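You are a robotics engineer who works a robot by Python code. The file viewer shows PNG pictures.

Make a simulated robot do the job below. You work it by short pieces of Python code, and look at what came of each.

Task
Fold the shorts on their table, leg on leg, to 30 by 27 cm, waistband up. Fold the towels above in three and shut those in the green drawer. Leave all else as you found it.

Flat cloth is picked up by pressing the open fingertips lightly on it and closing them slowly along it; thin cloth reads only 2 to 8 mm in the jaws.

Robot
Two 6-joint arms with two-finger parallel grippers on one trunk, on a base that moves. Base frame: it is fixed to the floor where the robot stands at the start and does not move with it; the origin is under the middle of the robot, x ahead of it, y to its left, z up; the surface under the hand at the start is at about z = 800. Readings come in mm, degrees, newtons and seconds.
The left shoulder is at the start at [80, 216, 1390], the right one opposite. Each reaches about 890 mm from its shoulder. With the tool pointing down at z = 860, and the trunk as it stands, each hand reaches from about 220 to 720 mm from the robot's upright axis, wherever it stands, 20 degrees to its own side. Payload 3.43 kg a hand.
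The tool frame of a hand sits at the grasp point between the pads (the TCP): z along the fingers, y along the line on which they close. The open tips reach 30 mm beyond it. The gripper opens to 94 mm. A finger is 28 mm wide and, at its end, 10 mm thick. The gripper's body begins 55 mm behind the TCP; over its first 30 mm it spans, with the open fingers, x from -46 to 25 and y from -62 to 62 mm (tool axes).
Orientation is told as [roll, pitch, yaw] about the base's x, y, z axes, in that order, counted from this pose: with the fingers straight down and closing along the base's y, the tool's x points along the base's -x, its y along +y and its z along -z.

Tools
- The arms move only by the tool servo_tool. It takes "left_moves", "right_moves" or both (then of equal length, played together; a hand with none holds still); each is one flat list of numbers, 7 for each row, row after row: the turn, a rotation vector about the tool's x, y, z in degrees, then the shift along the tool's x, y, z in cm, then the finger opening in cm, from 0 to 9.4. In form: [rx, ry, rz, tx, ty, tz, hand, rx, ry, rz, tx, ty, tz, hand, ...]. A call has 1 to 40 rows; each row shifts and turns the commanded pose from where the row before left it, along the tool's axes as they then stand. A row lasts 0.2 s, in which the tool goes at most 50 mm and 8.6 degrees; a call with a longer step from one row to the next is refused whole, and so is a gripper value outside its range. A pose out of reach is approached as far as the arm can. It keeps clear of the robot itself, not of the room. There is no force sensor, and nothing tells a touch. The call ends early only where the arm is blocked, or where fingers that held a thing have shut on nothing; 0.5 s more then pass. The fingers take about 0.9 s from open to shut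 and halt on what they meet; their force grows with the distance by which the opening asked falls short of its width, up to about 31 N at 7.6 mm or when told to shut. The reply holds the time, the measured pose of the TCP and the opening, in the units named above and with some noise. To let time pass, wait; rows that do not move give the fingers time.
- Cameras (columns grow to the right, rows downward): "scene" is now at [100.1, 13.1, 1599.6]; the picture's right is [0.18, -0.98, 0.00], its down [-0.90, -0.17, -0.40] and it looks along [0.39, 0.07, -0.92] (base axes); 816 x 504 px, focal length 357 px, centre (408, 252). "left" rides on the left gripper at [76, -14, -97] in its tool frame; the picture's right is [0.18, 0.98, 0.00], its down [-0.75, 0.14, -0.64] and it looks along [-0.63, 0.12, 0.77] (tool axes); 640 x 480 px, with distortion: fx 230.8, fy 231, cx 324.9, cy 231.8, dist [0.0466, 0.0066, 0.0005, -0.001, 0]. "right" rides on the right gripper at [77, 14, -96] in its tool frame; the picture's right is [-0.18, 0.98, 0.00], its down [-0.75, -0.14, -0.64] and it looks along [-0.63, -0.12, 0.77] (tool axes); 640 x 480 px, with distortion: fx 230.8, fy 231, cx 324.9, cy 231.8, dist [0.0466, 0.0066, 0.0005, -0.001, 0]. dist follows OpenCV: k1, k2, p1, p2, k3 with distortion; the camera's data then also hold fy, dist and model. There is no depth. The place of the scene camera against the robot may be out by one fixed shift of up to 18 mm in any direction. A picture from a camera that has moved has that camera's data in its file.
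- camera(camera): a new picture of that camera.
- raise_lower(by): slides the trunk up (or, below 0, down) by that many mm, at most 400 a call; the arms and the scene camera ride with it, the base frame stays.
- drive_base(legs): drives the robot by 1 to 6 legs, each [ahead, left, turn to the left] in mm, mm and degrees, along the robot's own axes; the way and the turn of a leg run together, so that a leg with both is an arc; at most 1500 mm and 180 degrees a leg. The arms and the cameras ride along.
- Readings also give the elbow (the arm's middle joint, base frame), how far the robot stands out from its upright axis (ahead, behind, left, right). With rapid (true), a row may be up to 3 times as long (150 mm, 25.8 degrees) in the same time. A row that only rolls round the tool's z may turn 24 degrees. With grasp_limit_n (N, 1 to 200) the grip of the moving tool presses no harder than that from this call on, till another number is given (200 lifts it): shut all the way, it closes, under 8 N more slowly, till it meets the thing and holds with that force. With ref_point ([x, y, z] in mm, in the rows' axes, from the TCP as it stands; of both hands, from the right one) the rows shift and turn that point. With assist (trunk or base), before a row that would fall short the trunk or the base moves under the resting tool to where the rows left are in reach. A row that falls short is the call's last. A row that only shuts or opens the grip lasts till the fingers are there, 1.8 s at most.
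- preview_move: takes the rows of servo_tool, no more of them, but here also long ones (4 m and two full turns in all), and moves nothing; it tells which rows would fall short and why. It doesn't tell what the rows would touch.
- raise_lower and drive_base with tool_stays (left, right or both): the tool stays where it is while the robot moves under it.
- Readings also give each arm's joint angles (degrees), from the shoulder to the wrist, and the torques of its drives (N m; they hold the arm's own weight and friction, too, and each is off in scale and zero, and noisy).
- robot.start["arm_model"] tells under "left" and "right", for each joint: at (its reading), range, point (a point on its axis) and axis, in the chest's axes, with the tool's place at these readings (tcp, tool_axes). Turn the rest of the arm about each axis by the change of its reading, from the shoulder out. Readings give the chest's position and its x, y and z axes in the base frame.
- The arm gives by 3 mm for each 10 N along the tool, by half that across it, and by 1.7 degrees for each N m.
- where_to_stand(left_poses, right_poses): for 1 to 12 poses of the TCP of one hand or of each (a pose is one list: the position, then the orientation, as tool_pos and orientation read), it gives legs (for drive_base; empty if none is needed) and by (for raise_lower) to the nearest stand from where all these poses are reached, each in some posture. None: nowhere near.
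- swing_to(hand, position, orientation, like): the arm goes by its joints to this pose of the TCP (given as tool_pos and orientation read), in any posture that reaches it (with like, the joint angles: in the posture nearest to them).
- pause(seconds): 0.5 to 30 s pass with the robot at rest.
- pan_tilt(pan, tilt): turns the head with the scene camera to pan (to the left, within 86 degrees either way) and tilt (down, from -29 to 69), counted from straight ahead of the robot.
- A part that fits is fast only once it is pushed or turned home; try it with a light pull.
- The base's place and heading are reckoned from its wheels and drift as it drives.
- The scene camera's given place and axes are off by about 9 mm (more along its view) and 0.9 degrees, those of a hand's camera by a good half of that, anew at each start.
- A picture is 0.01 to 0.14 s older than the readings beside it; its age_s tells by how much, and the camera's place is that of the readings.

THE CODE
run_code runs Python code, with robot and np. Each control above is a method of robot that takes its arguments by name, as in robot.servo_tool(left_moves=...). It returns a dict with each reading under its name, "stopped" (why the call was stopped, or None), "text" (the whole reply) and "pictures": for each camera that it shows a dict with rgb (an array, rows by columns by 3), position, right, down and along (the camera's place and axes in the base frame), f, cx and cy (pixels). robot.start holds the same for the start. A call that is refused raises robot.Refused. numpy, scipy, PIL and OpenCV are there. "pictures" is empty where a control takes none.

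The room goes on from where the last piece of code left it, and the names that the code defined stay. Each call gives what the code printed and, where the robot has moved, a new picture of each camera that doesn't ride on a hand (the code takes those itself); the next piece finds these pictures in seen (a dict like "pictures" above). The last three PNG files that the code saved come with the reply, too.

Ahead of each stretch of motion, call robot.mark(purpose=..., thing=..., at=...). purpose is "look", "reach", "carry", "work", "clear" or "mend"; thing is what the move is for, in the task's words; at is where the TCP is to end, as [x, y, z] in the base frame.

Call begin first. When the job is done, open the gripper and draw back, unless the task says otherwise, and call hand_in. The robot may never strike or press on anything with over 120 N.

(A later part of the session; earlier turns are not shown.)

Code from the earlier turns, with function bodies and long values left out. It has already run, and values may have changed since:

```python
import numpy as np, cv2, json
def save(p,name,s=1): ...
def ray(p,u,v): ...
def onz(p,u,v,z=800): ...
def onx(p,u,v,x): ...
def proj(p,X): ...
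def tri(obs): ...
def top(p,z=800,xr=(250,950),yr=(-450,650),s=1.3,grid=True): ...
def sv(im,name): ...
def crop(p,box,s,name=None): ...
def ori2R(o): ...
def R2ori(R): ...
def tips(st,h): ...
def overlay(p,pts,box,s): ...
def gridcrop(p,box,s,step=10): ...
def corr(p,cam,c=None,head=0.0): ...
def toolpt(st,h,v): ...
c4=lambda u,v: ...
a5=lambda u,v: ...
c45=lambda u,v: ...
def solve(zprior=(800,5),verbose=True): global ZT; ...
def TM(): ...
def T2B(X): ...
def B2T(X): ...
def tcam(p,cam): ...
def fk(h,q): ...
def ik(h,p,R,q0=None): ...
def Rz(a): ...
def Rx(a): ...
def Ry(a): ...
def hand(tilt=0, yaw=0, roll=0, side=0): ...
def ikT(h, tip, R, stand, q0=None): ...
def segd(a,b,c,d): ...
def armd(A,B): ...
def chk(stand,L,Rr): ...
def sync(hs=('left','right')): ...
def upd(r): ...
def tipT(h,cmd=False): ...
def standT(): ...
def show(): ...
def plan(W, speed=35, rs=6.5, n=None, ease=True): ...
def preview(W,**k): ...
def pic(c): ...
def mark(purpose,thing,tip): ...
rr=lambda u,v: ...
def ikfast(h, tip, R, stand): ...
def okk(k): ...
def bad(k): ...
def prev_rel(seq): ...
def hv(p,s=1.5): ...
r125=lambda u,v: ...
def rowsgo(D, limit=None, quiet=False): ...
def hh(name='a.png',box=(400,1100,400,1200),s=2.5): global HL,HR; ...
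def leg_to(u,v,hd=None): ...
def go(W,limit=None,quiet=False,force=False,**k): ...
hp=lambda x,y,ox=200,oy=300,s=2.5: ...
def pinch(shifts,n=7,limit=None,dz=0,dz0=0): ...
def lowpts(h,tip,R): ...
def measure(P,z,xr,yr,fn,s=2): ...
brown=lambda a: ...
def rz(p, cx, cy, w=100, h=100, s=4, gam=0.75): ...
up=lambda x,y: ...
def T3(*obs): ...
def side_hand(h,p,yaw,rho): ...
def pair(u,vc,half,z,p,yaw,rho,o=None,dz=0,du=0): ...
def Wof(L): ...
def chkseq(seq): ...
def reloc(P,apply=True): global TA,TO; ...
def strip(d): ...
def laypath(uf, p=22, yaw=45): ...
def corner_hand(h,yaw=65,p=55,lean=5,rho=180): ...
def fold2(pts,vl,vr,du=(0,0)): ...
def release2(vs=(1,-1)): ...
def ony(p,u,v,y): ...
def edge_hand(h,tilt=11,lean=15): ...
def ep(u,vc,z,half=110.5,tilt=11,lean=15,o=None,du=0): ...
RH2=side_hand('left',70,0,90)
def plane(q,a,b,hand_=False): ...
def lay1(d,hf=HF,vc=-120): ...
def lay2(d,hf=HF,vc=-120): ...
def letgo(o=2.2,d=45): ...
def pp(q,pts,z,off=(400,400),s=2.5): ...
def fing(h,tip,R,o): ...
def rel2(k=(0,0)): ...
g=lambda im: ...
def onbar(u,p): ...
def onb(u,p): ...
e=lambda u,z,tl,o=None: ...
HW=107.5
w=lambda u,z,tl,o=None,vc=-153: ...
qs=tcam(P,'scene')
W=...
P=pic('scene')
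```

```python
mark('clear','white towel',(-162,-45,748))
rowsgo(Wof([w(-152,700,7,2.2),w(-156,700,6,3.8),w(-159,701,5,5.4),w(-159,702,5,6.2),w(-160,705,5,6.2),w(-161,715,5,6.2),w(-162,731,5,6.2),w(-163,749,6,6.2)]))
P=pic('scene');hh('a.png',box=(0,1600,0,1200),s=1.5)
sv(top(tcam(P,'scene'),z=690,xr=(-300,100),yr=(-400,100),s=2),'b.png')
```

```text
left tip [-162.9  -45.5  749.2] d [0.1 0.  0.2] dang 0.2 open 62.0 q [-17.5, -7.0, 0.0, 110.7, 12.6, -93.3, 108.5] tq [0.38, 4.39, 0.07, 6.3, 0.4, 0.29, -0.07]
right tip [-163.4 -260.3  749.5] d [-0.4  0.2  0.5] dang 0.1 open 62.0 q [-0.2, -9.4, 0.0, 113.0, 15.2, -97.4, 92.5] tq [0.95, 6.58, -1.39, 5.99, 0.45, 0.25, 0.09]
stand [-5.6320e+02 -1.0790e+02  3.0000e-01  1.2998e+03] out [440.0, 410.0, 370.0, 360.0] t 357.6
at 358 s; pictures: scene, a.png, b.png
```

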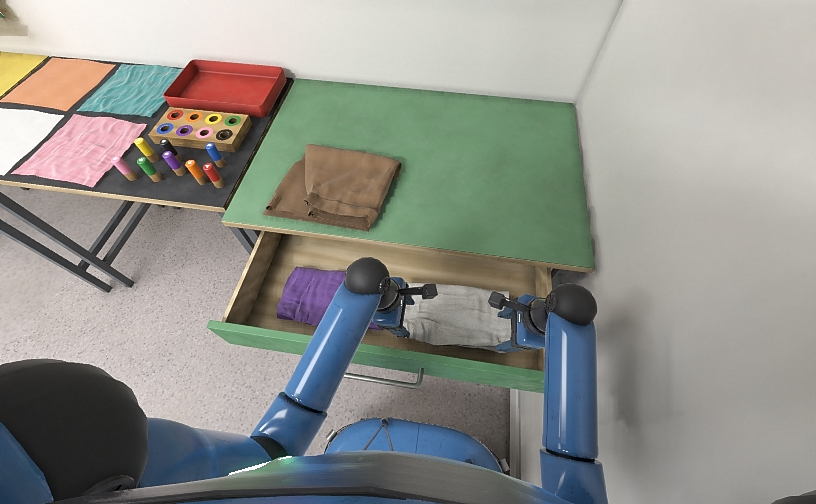

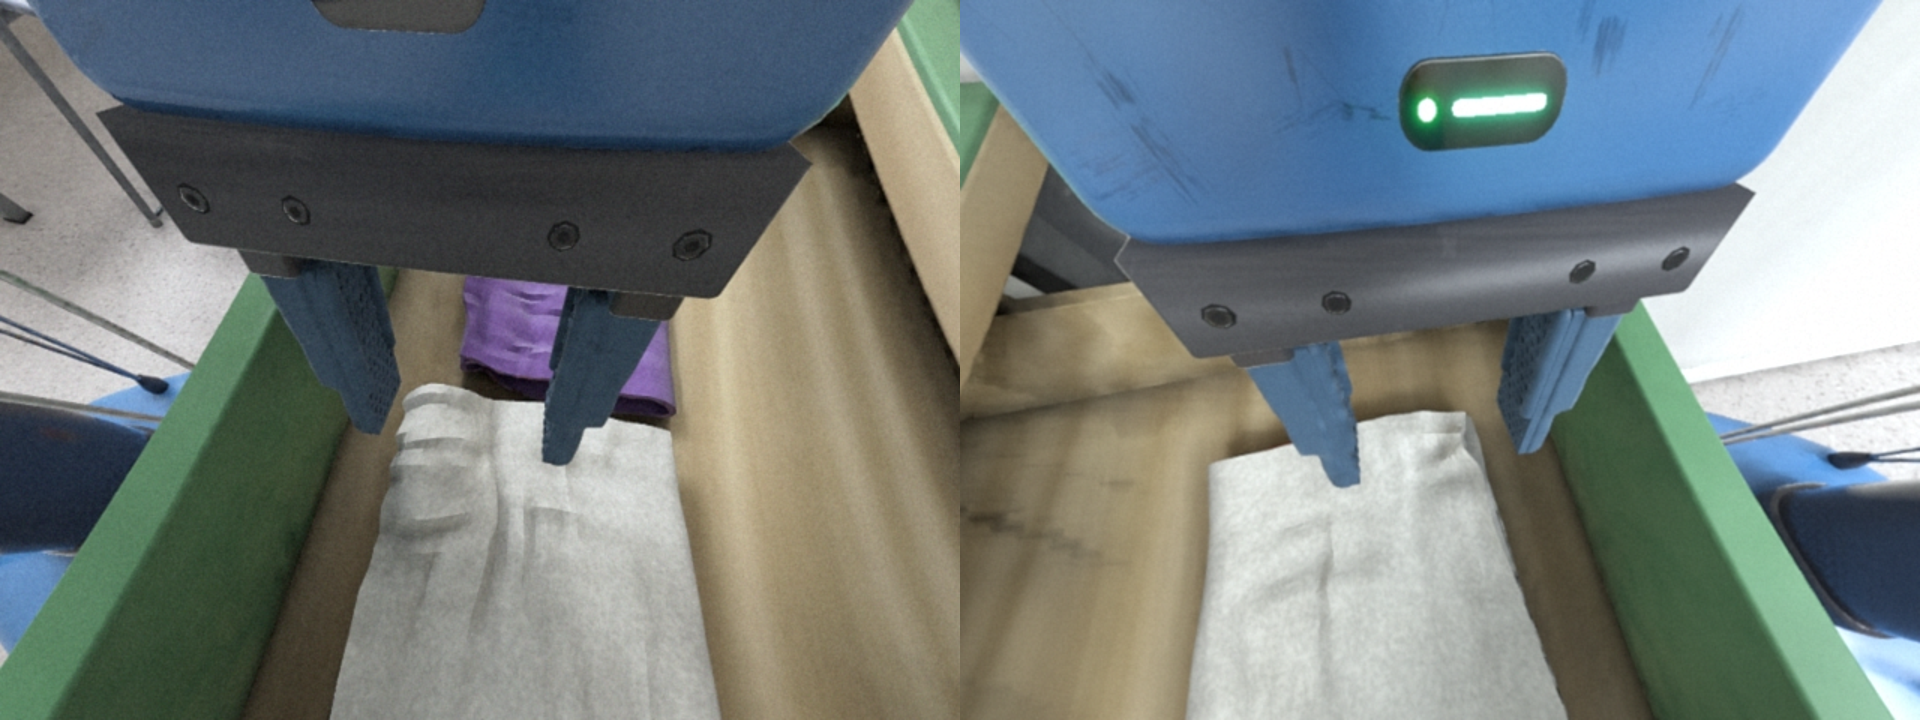

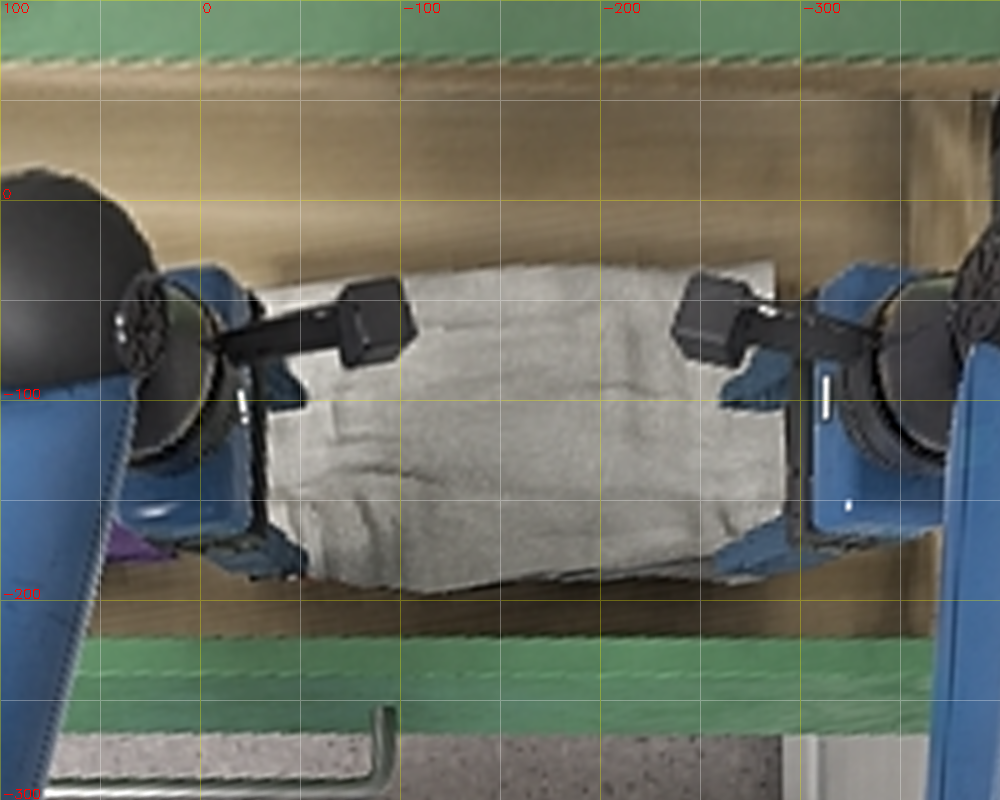

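```python
ims=[pic('left') for i in range(3)];HL=dict(ims[0]);HL['rgb']=np.mean([p['rgb'] for p in ims],0).astype(np.uint8)
sv(rz(HL,320,330,220,200,5,1.2),'a.png')
P=pic('scene');sv(gridcrop(P,(380,270,530,365),8,step=10),'b.png')
ql=tcam(HL,'left');qs=tcam(P,'scene')
for z in(685,695,705,715): print(z,[onz(ql,*up(x/1.5,y/1.5),z).round().tolist() for x,y in[(405,398),(430,384),(490,401),(385,480),(378,540),(670,432)]])
```

```text
685 [[-203.0, -21.0, 685.0], [-191.0, -10.0, 685.0], [-152.0, -13.0, 685.0], [-202.0, -70.0, 685.0], [-197.0, -98.0, 685.0], [-44.0, -11.0, 685.0]]
695 [[-201.0, -25.0, 695.0], [-189.0, -13.0, 695.0], [-153.0, -17.0, 695.0], [-199.0, -70.0, 695.0], [-195.0, -98.0, 695.0], [-49.0, -15.0, 695.0]]
705 [[-199.0, -28.0, 705.0], [-188.0, -17.0, 705.0], [-153.0, -20.0, 705.0], [-197.0, -71.0, 705.0], [-193.0, -97.0, 705.0], [-55.0, -18.0, 705.0]]
715 [[-197.0, -31.0, 715.0], [-186.0, -21.0, 715.0], [-153.0, -24.0, 715.0], [-195.0, -72.0, 715.0], [-191.0, -96.0, 715.0], [-61.0, -22.0, 715.0]]
at 358 s; pictures: a.png, b.png
```

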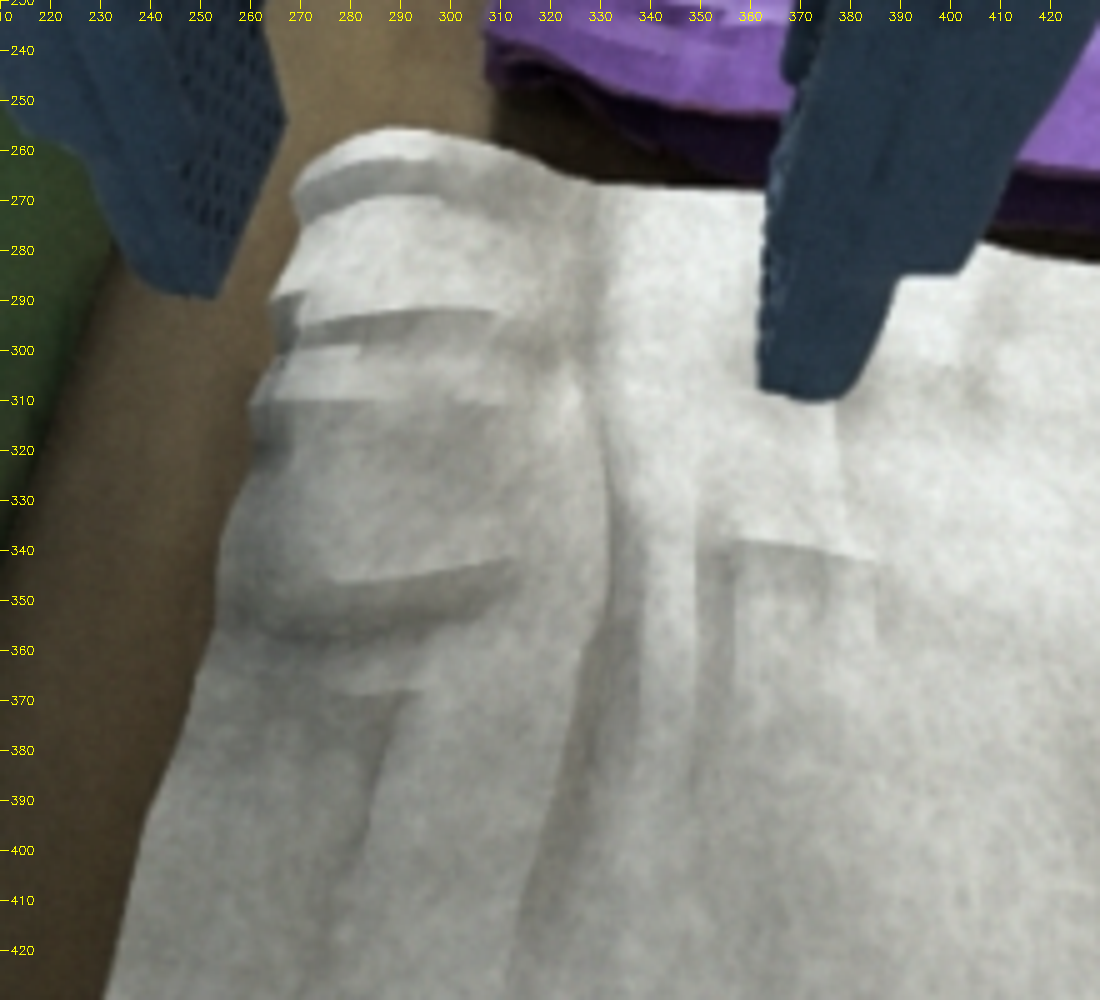

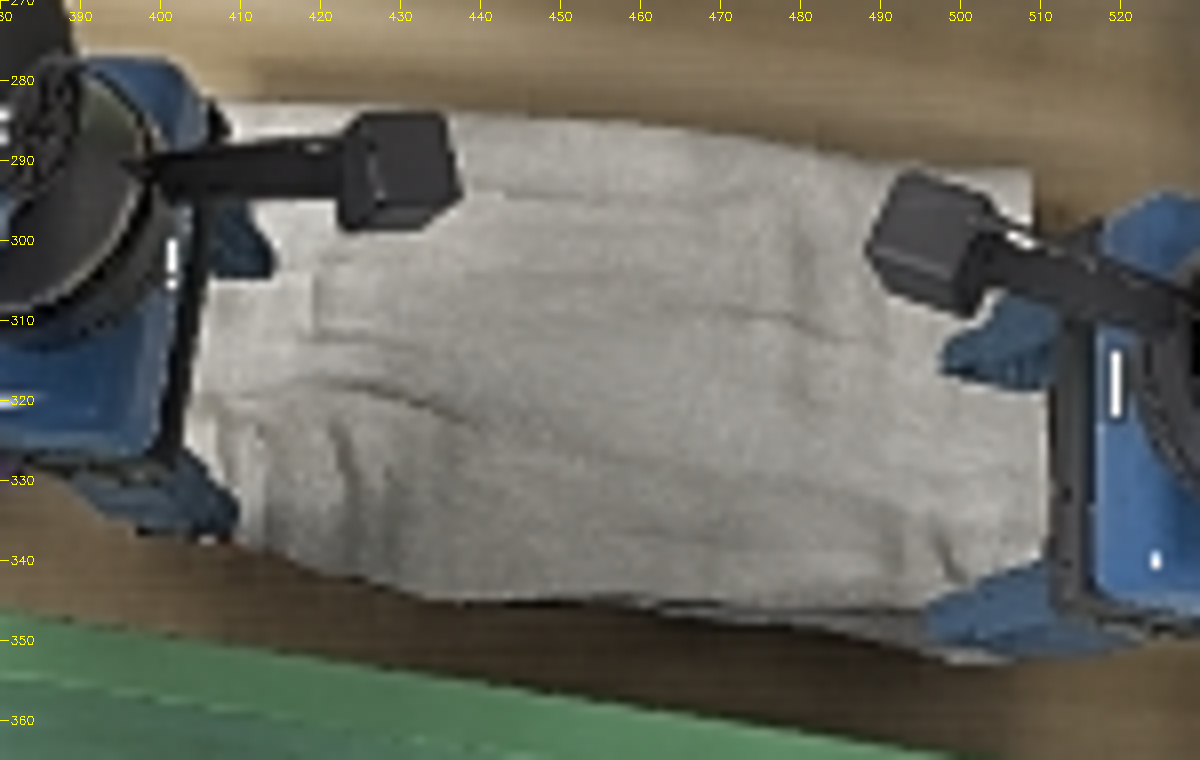

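```python
R80=side_hand('left',80,0,90)
WL=[((-172,-38,798),edge_hand('left',10,12),4.5),((-235,-5,815),edge_hand('left',12,7),2.2),((-300,38,800),side_hand('left',79,0,90),0),((-317,55,750),R80,0),((-317,56,697),R80,0)]
WR=[((-165,-262,800),edge_hand('right',12,15),6.2),((-170,-264,840),edge_hand('right',18,14),6.2),((-176,-267,868),edge_hand('right',23,12),6.2),((-180,-270,882),edge_hand('right',26,10),6.2),((-182,-272,888),edge_hand('right',28,10),6.2)]
preview({'left':WL,'right':WR})
chkseq([(standT(),{'left':a,'right':b}) for a,b in zip(WL,WR)])
```

```text
11 rows: every row is in reach
l [-20, -9, 121, 8, -99, 111] e0 el[-501, 114, 936] wr[-212, 11, 1024] | r [0, -12, 124, 15, -100, 93] e0 el[-521, -323, 938] wr[-212, -323, 1022]
l [-23, -20, 134, 2, -101, 113] e0 el[-564, 142, 946] wr[-284, 24, 1043] | r [0, -15, 133, 14, -100, 93] e0 el[-538, -324, 940] wr[-240, -321, 1057]
l [-27, -32, 139, -5, -97, 116] e0 el[-626, 179, 972] wr[-345, 38, 1031] | r [-2, -17, 139, 11, -98, 94] e0 el[-555, -326, 943] wr[-266, -316, 1080]
l [-23, -36, 132, -4, -87, 113] e0 el[-653, 179, 985] wr[-358, 55, 981] | r [-3, -19, 143, 9, -97, 94] e0 el[-566, -328, 945] wr[-281, -311, 1090]
l [-23, -35, 122, -4, -78, 113] e0 el[-649, 176, 982] wr[-358, 56, 928] | r [-3, -21, 144, 9, -95, 94] e0 el[-575, -328, 948] wr[-291, -313, 1092]
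at 358 s; pictures: scene
```

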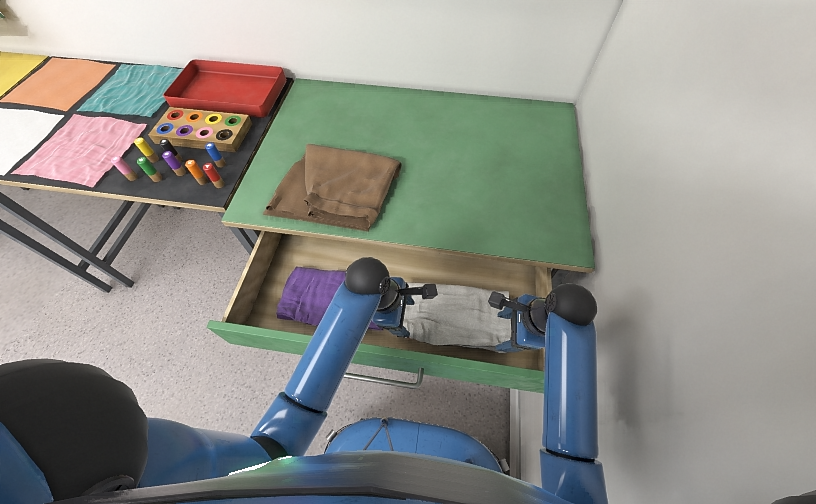

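```python
WR=[((-165,-262,800),edge_hand('right',11,15),6.2),((-167,-264,830),edge_hand('right',15,14),6.2),((-169,-267,850),edge_hand('right',18,13),6.2),((-170,-269,860),edge_hand('right',20,12),6.2),((-170,-270,865),edge_hand('right',21,12),6.2)]
mark('reach','green drawer',(-317,56,697))
go({'left':WL,'right':WR},speed=30)
P=pic('scene');hh('a.png',box=(0,1600,0,1200),s=1.5)
sv(top(tcam(P,'scene'),z=682,xr=(-320,60),yr=(-400,400),s=1.8),'b.png')
purple=lambda im:(im[...,2]>im[...,1]+20)&(im[...,0]>im[...,1]+5)
white=lambda im:(im.min(-1)>120)&(im.max(-1)-im.min(-1)<22)
m1=measure(P,672,(-240,20),(-20,340),purple);m2=measure(P,692,(-215,20),(-330,0),white);m3=measure(P,815,(-10,330),(0,400),brown)
sv(m3,'c.png')
```

```text
left tip [-317.3   56.2  697.1] d [-0.3  0.2  0.1] dang 0.3 open 0.0 q [-22.9, -35.5, 0.0, 122.2, -4.2, -77.4, 113.2] tq [-0.35, -4.66, 0.18, 6.67, 0.06, 0.26, 0.02]
right tip [-170.1 -270.6  865.6] d [-0.1 -0.6  0.6] dang 0.3 open 62.0 q [-0.7, -14.8, 0.0, 137.5, 12.1, -101.5, 93.1] tq [0.95, 4.54, -1.43, 5.71, 0.3, 0.54, 0.17]
stand [-5.6320e+02 -1.0800e+02  3.0000e-01  1.2998e+03] out [430.0, 410.0, 370.0, 360.0] t 360.3
min rect 155 286 angle 88.2 fill 0.92 u -186.0 -30.0 v 7.0 291.5
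min rect 158 281 angle 85.6 fill 0.88 u -196.5 -33.0 v -292.0 -10.5
min rect 298 257 angle 3.0 fill 0.9 u 16.5 281.5 v 36.5 343.5
at 360 s; pictures: scene, a.png, b.png, c.png
```

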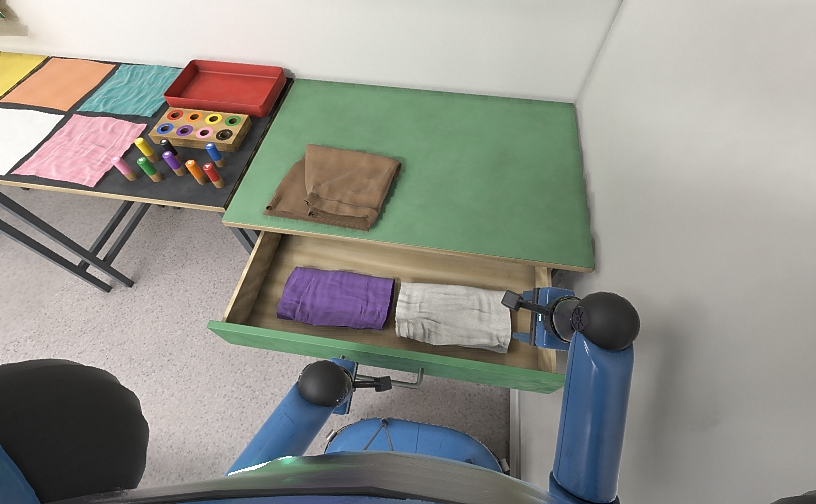

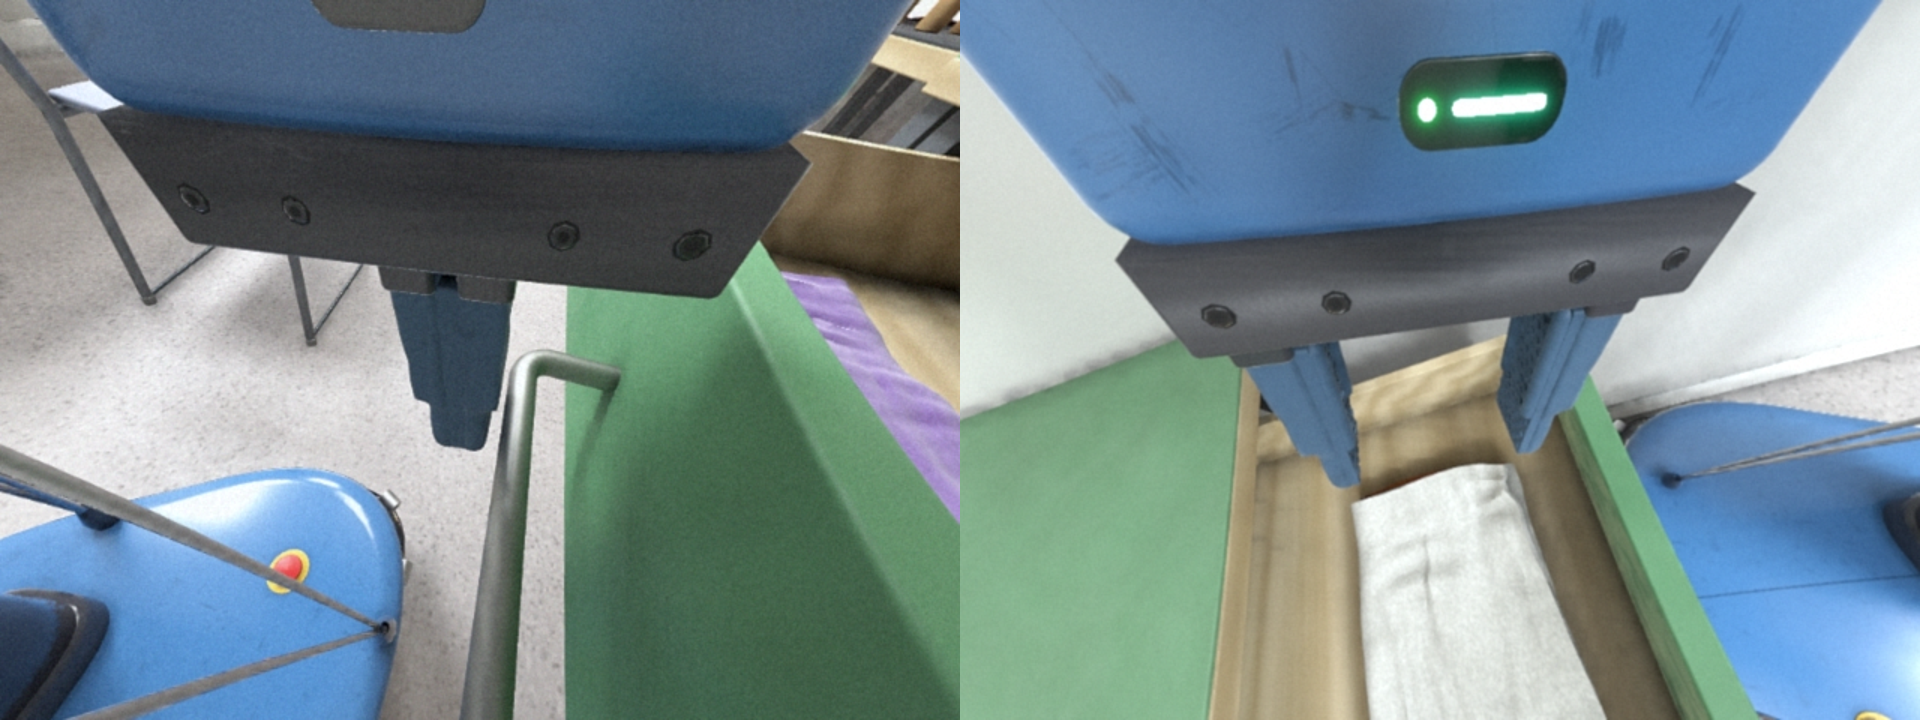

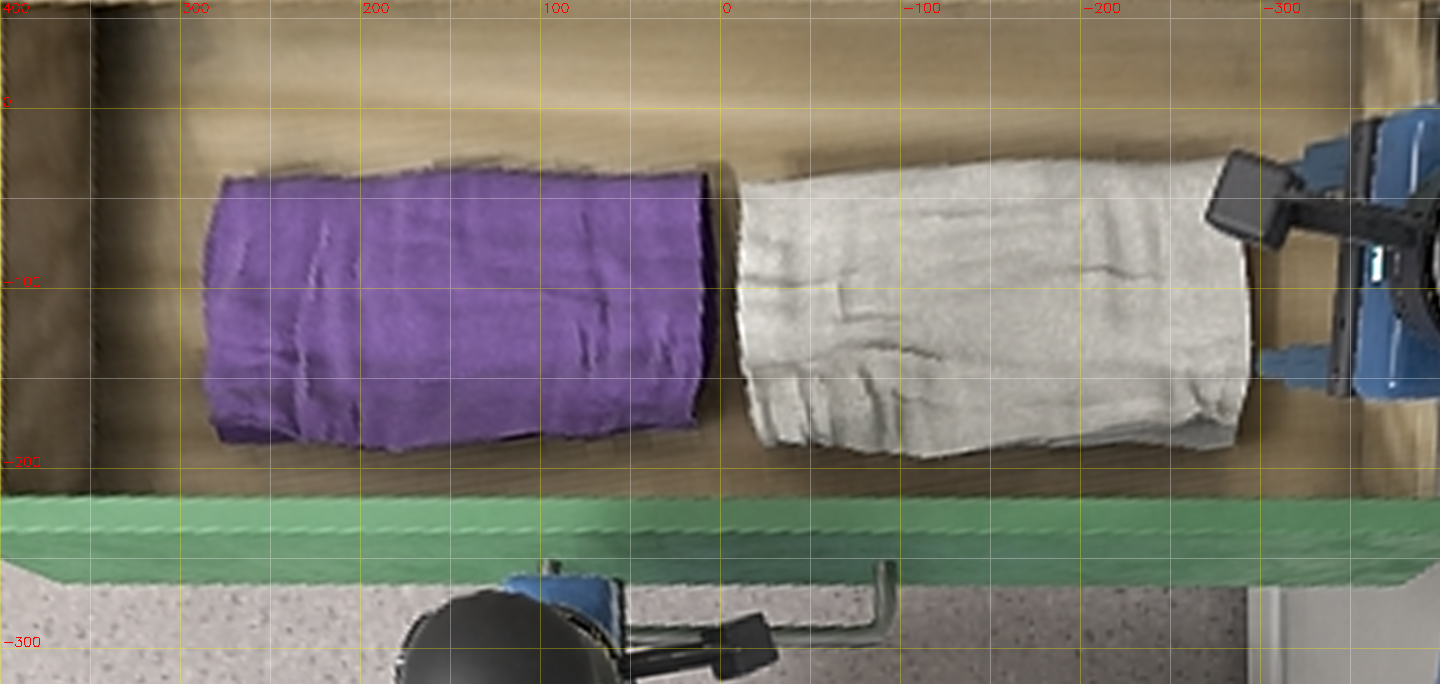

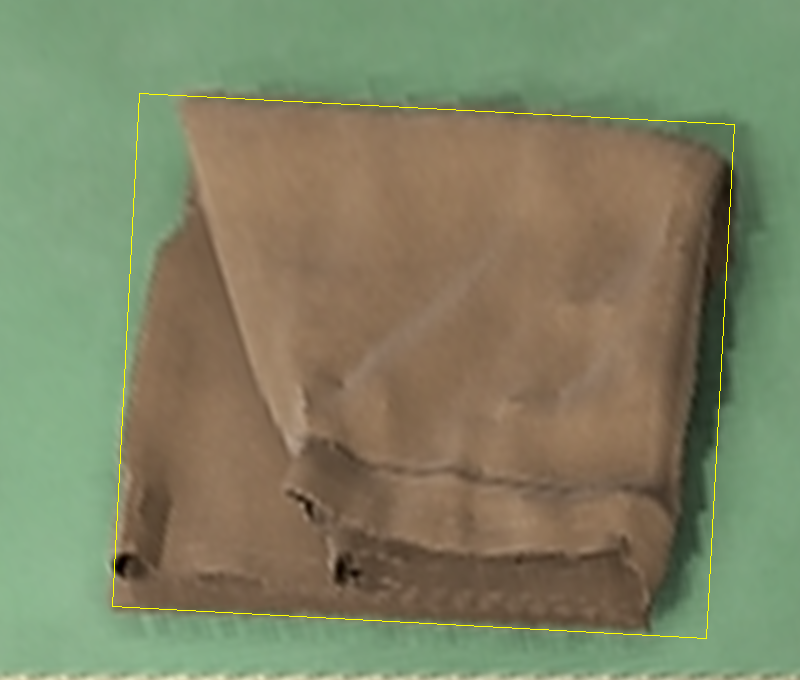

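```python
mark('work','green drawer',(-42,56,698))
go({'left':[((-295,56,697),side_hand('left',78,0,90),0),((-200,56,698),RH2,0),((-35,56,698),RH2,0)]},speed=21)
P=pic('scene');HL=pic('left');sv(hv(HL,1.6),'a.png')
sv(top(tcam(P,'scene'),z=709,xr=(-120,80),yr=(-160,160),s=3),'b.png')
```

```text
left tip [-41.1  56.1 696.9] d [-6.1  0.1 -1.1] dang 1.0 open 0.0 q [-8.1, 2.2, 0.0, 90.8, -2.6, -74.2, 98.4] tq [0.93, 14.45, 0.06, 9.66, -0.55, 2.87, -0.12]
right tip [-170.8 -270.5  865.9] d [-0.8 -0.5  0.9] dang 0.3 open 62.0 q [-0.7, -14.8, 0.0, 137.5, 12.1, -101.5, 93.1] tq [1.03, 4.45, -1.44, 5.93, 0.34, 0.48, 0.16]
stand [-5.6320e+02 -1.0790e+02  3.0000e-01  1.2998e+03] out [540.0, 410.0, 370.0, 360.0] t 363.7
at 364 s; pictures: scene, a.png, b.png
```

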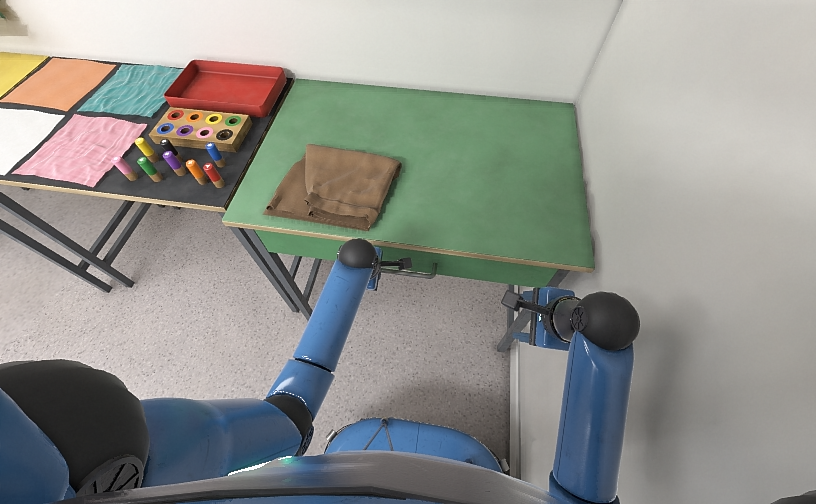

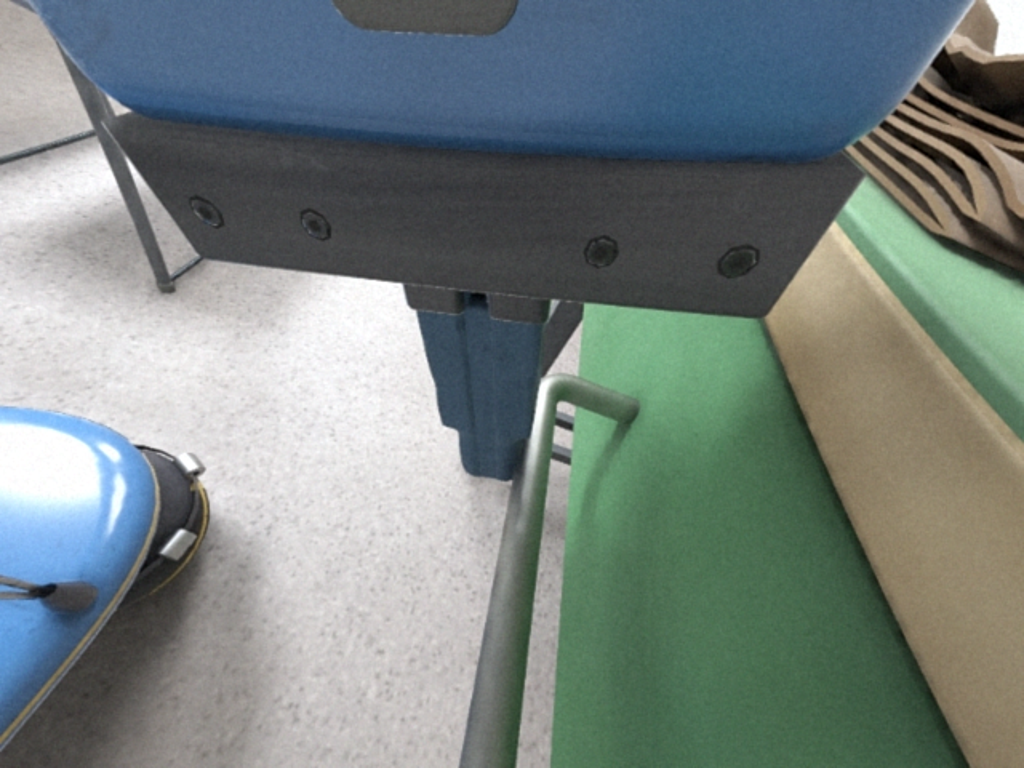

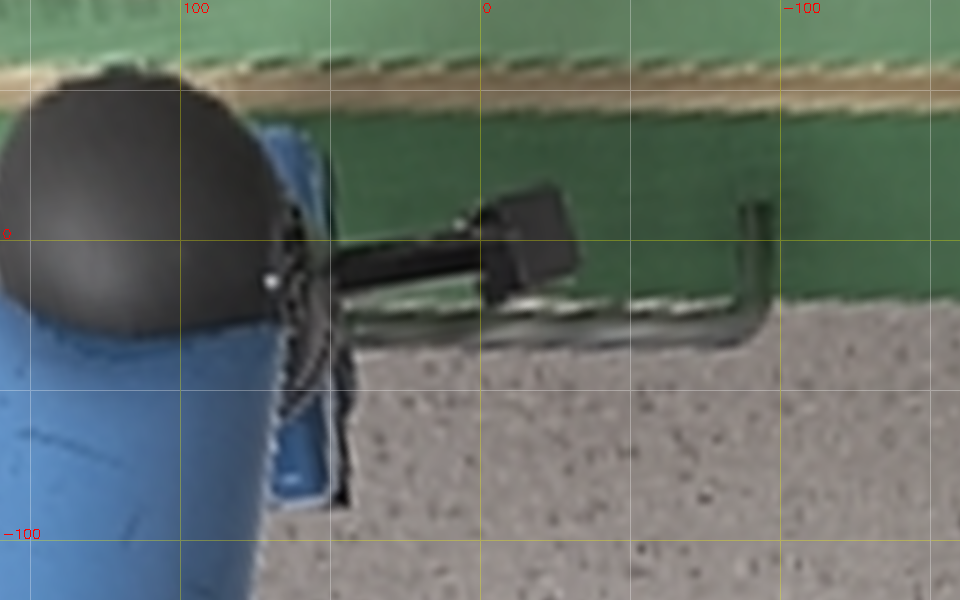

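```python
rowsgo({'left':[((-33,56,698),None,0),((-31,56,698),None,0),((-31,56,698),None,0)]})
```

```text
left tip [-41.1  56.1 697. ] d [-10.1   0.1  -1. ] dang 1.3 open 0.0 q [-8.1, 2.6, 0.0, 90.3, -2.6, -74.5, 98.5] tq [1.11, 18.25, -0.1, 11.17, -0.61, 4.13, -0.21]
right tip [-171.8 -270.2  866.7] d [-1.8 -0.2  1.7] dang 0.2 open 62.0 q [-0.8, -14.8, 0.0, 137.5, 12.0, -101.5, 93.2] tq [0.9, 3.75, -1.34, 5.95, 0.31, 0.57, 0.13]
stand [-5.6350e+02 -1.0800e+02  3.0000e-01  1.2998e+03] out [540.0, 410.0, 370.0, 360.0] t 364.4
at 364 s; pictures: scene
```

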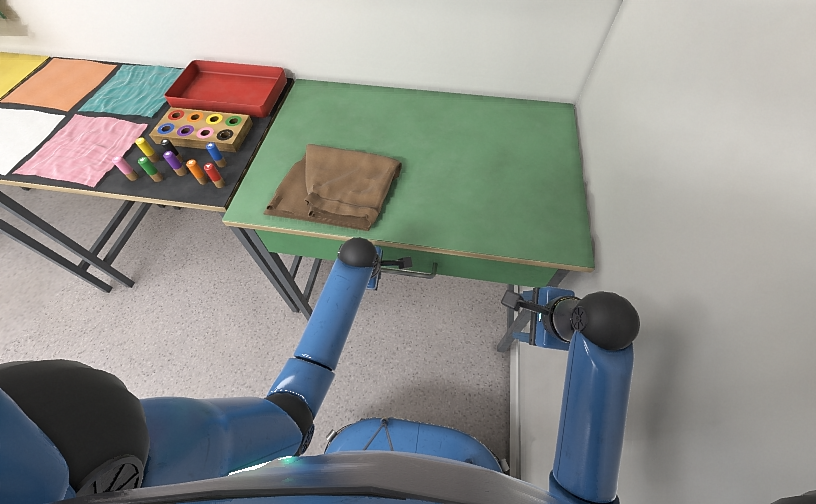

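```python
mark('clear','green drawer',(-180,70,790))
go({'left':[((-80,57,705),RH2,0),((-130,63,740),RH2,3.5),((-180,70,790),RH2,6.5)]},speed=30)
P=pic('scene');reloc(P,False);qs=tcam(P,'scene')
sv(top(qs,z=709,xr=(-120,80),yr=(-160,160),s=3),'a.png')
m3=measure(P,815,(-10,330),(0,400),brown)
sv(top(qs,z=800,xr=(-50,650),yr=(-460,1200),s=0.9),'b.png')
sv(robot.start['pictures']['scene']['rgb'],'c.png')
```

```text
left tip [-179.5   69.8  790.7] d [ 0.5 -0.2  0.7] dang 0.3 open 65.4 q [-9.7, -19.7, 0.0, 128.1, -3.1, -88.4, 99.2] tq [0.43, -0.22, -0.15, 6.72, 0.05, 0.29, -0.05]
right tip [-169.8 -270.4  865.7] d [ 0.2 -0.4  0.7] dang 0.3 open 62.0 q [-0.8, -14.8, 0.0, 137.5, 12.0, -101.5, 93.2] tq [0.8, 3.95, -1.39, 6.07, 0.33, 0.51, 0.12]
stand [-5.6320e+02 -1.0800e+02  3.0000e-01  1.2998e+03] out [430.0, 410.0, 370.0, 360.0] t 366.5
front n 82 du 0.1 dang 0.01 side n 112 dv -3.6 [-5.6  0.5]
min rect 298 257 angle 2.9 fill 0.89 u 16.5 281.5 v 36.0 343.5
at 366 s; pictures: scene, a.png, b.png, c.png
```

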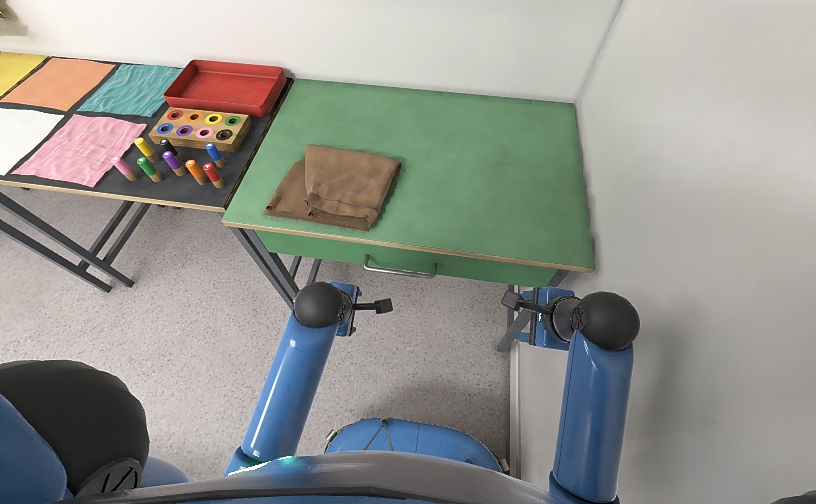

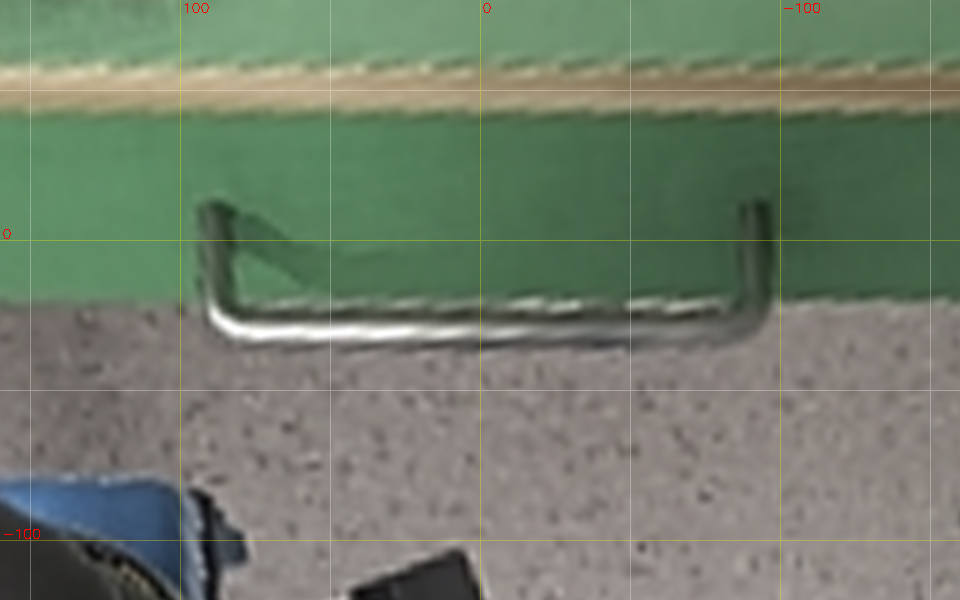

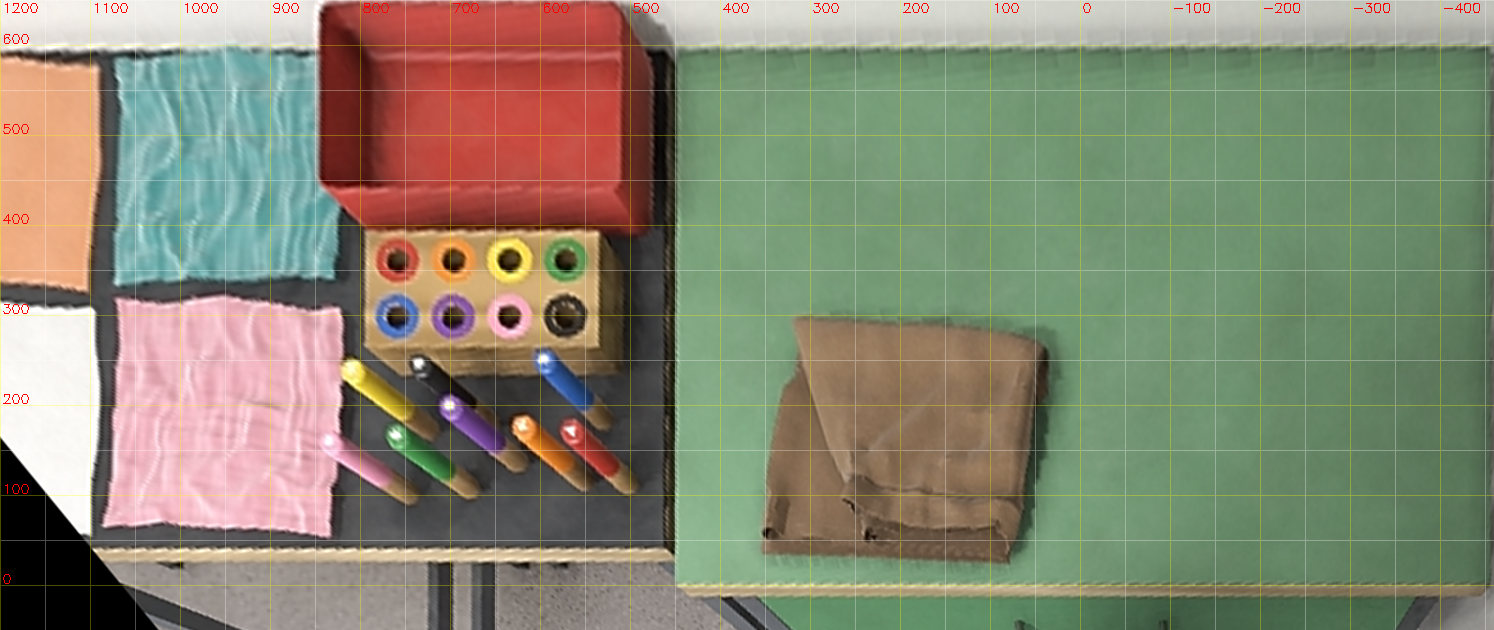

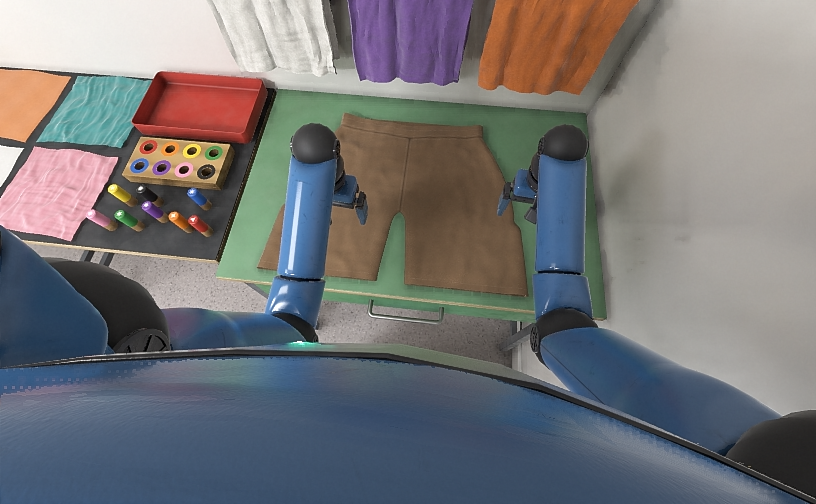

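Request:
hand_in()

```text
Handed in.
```

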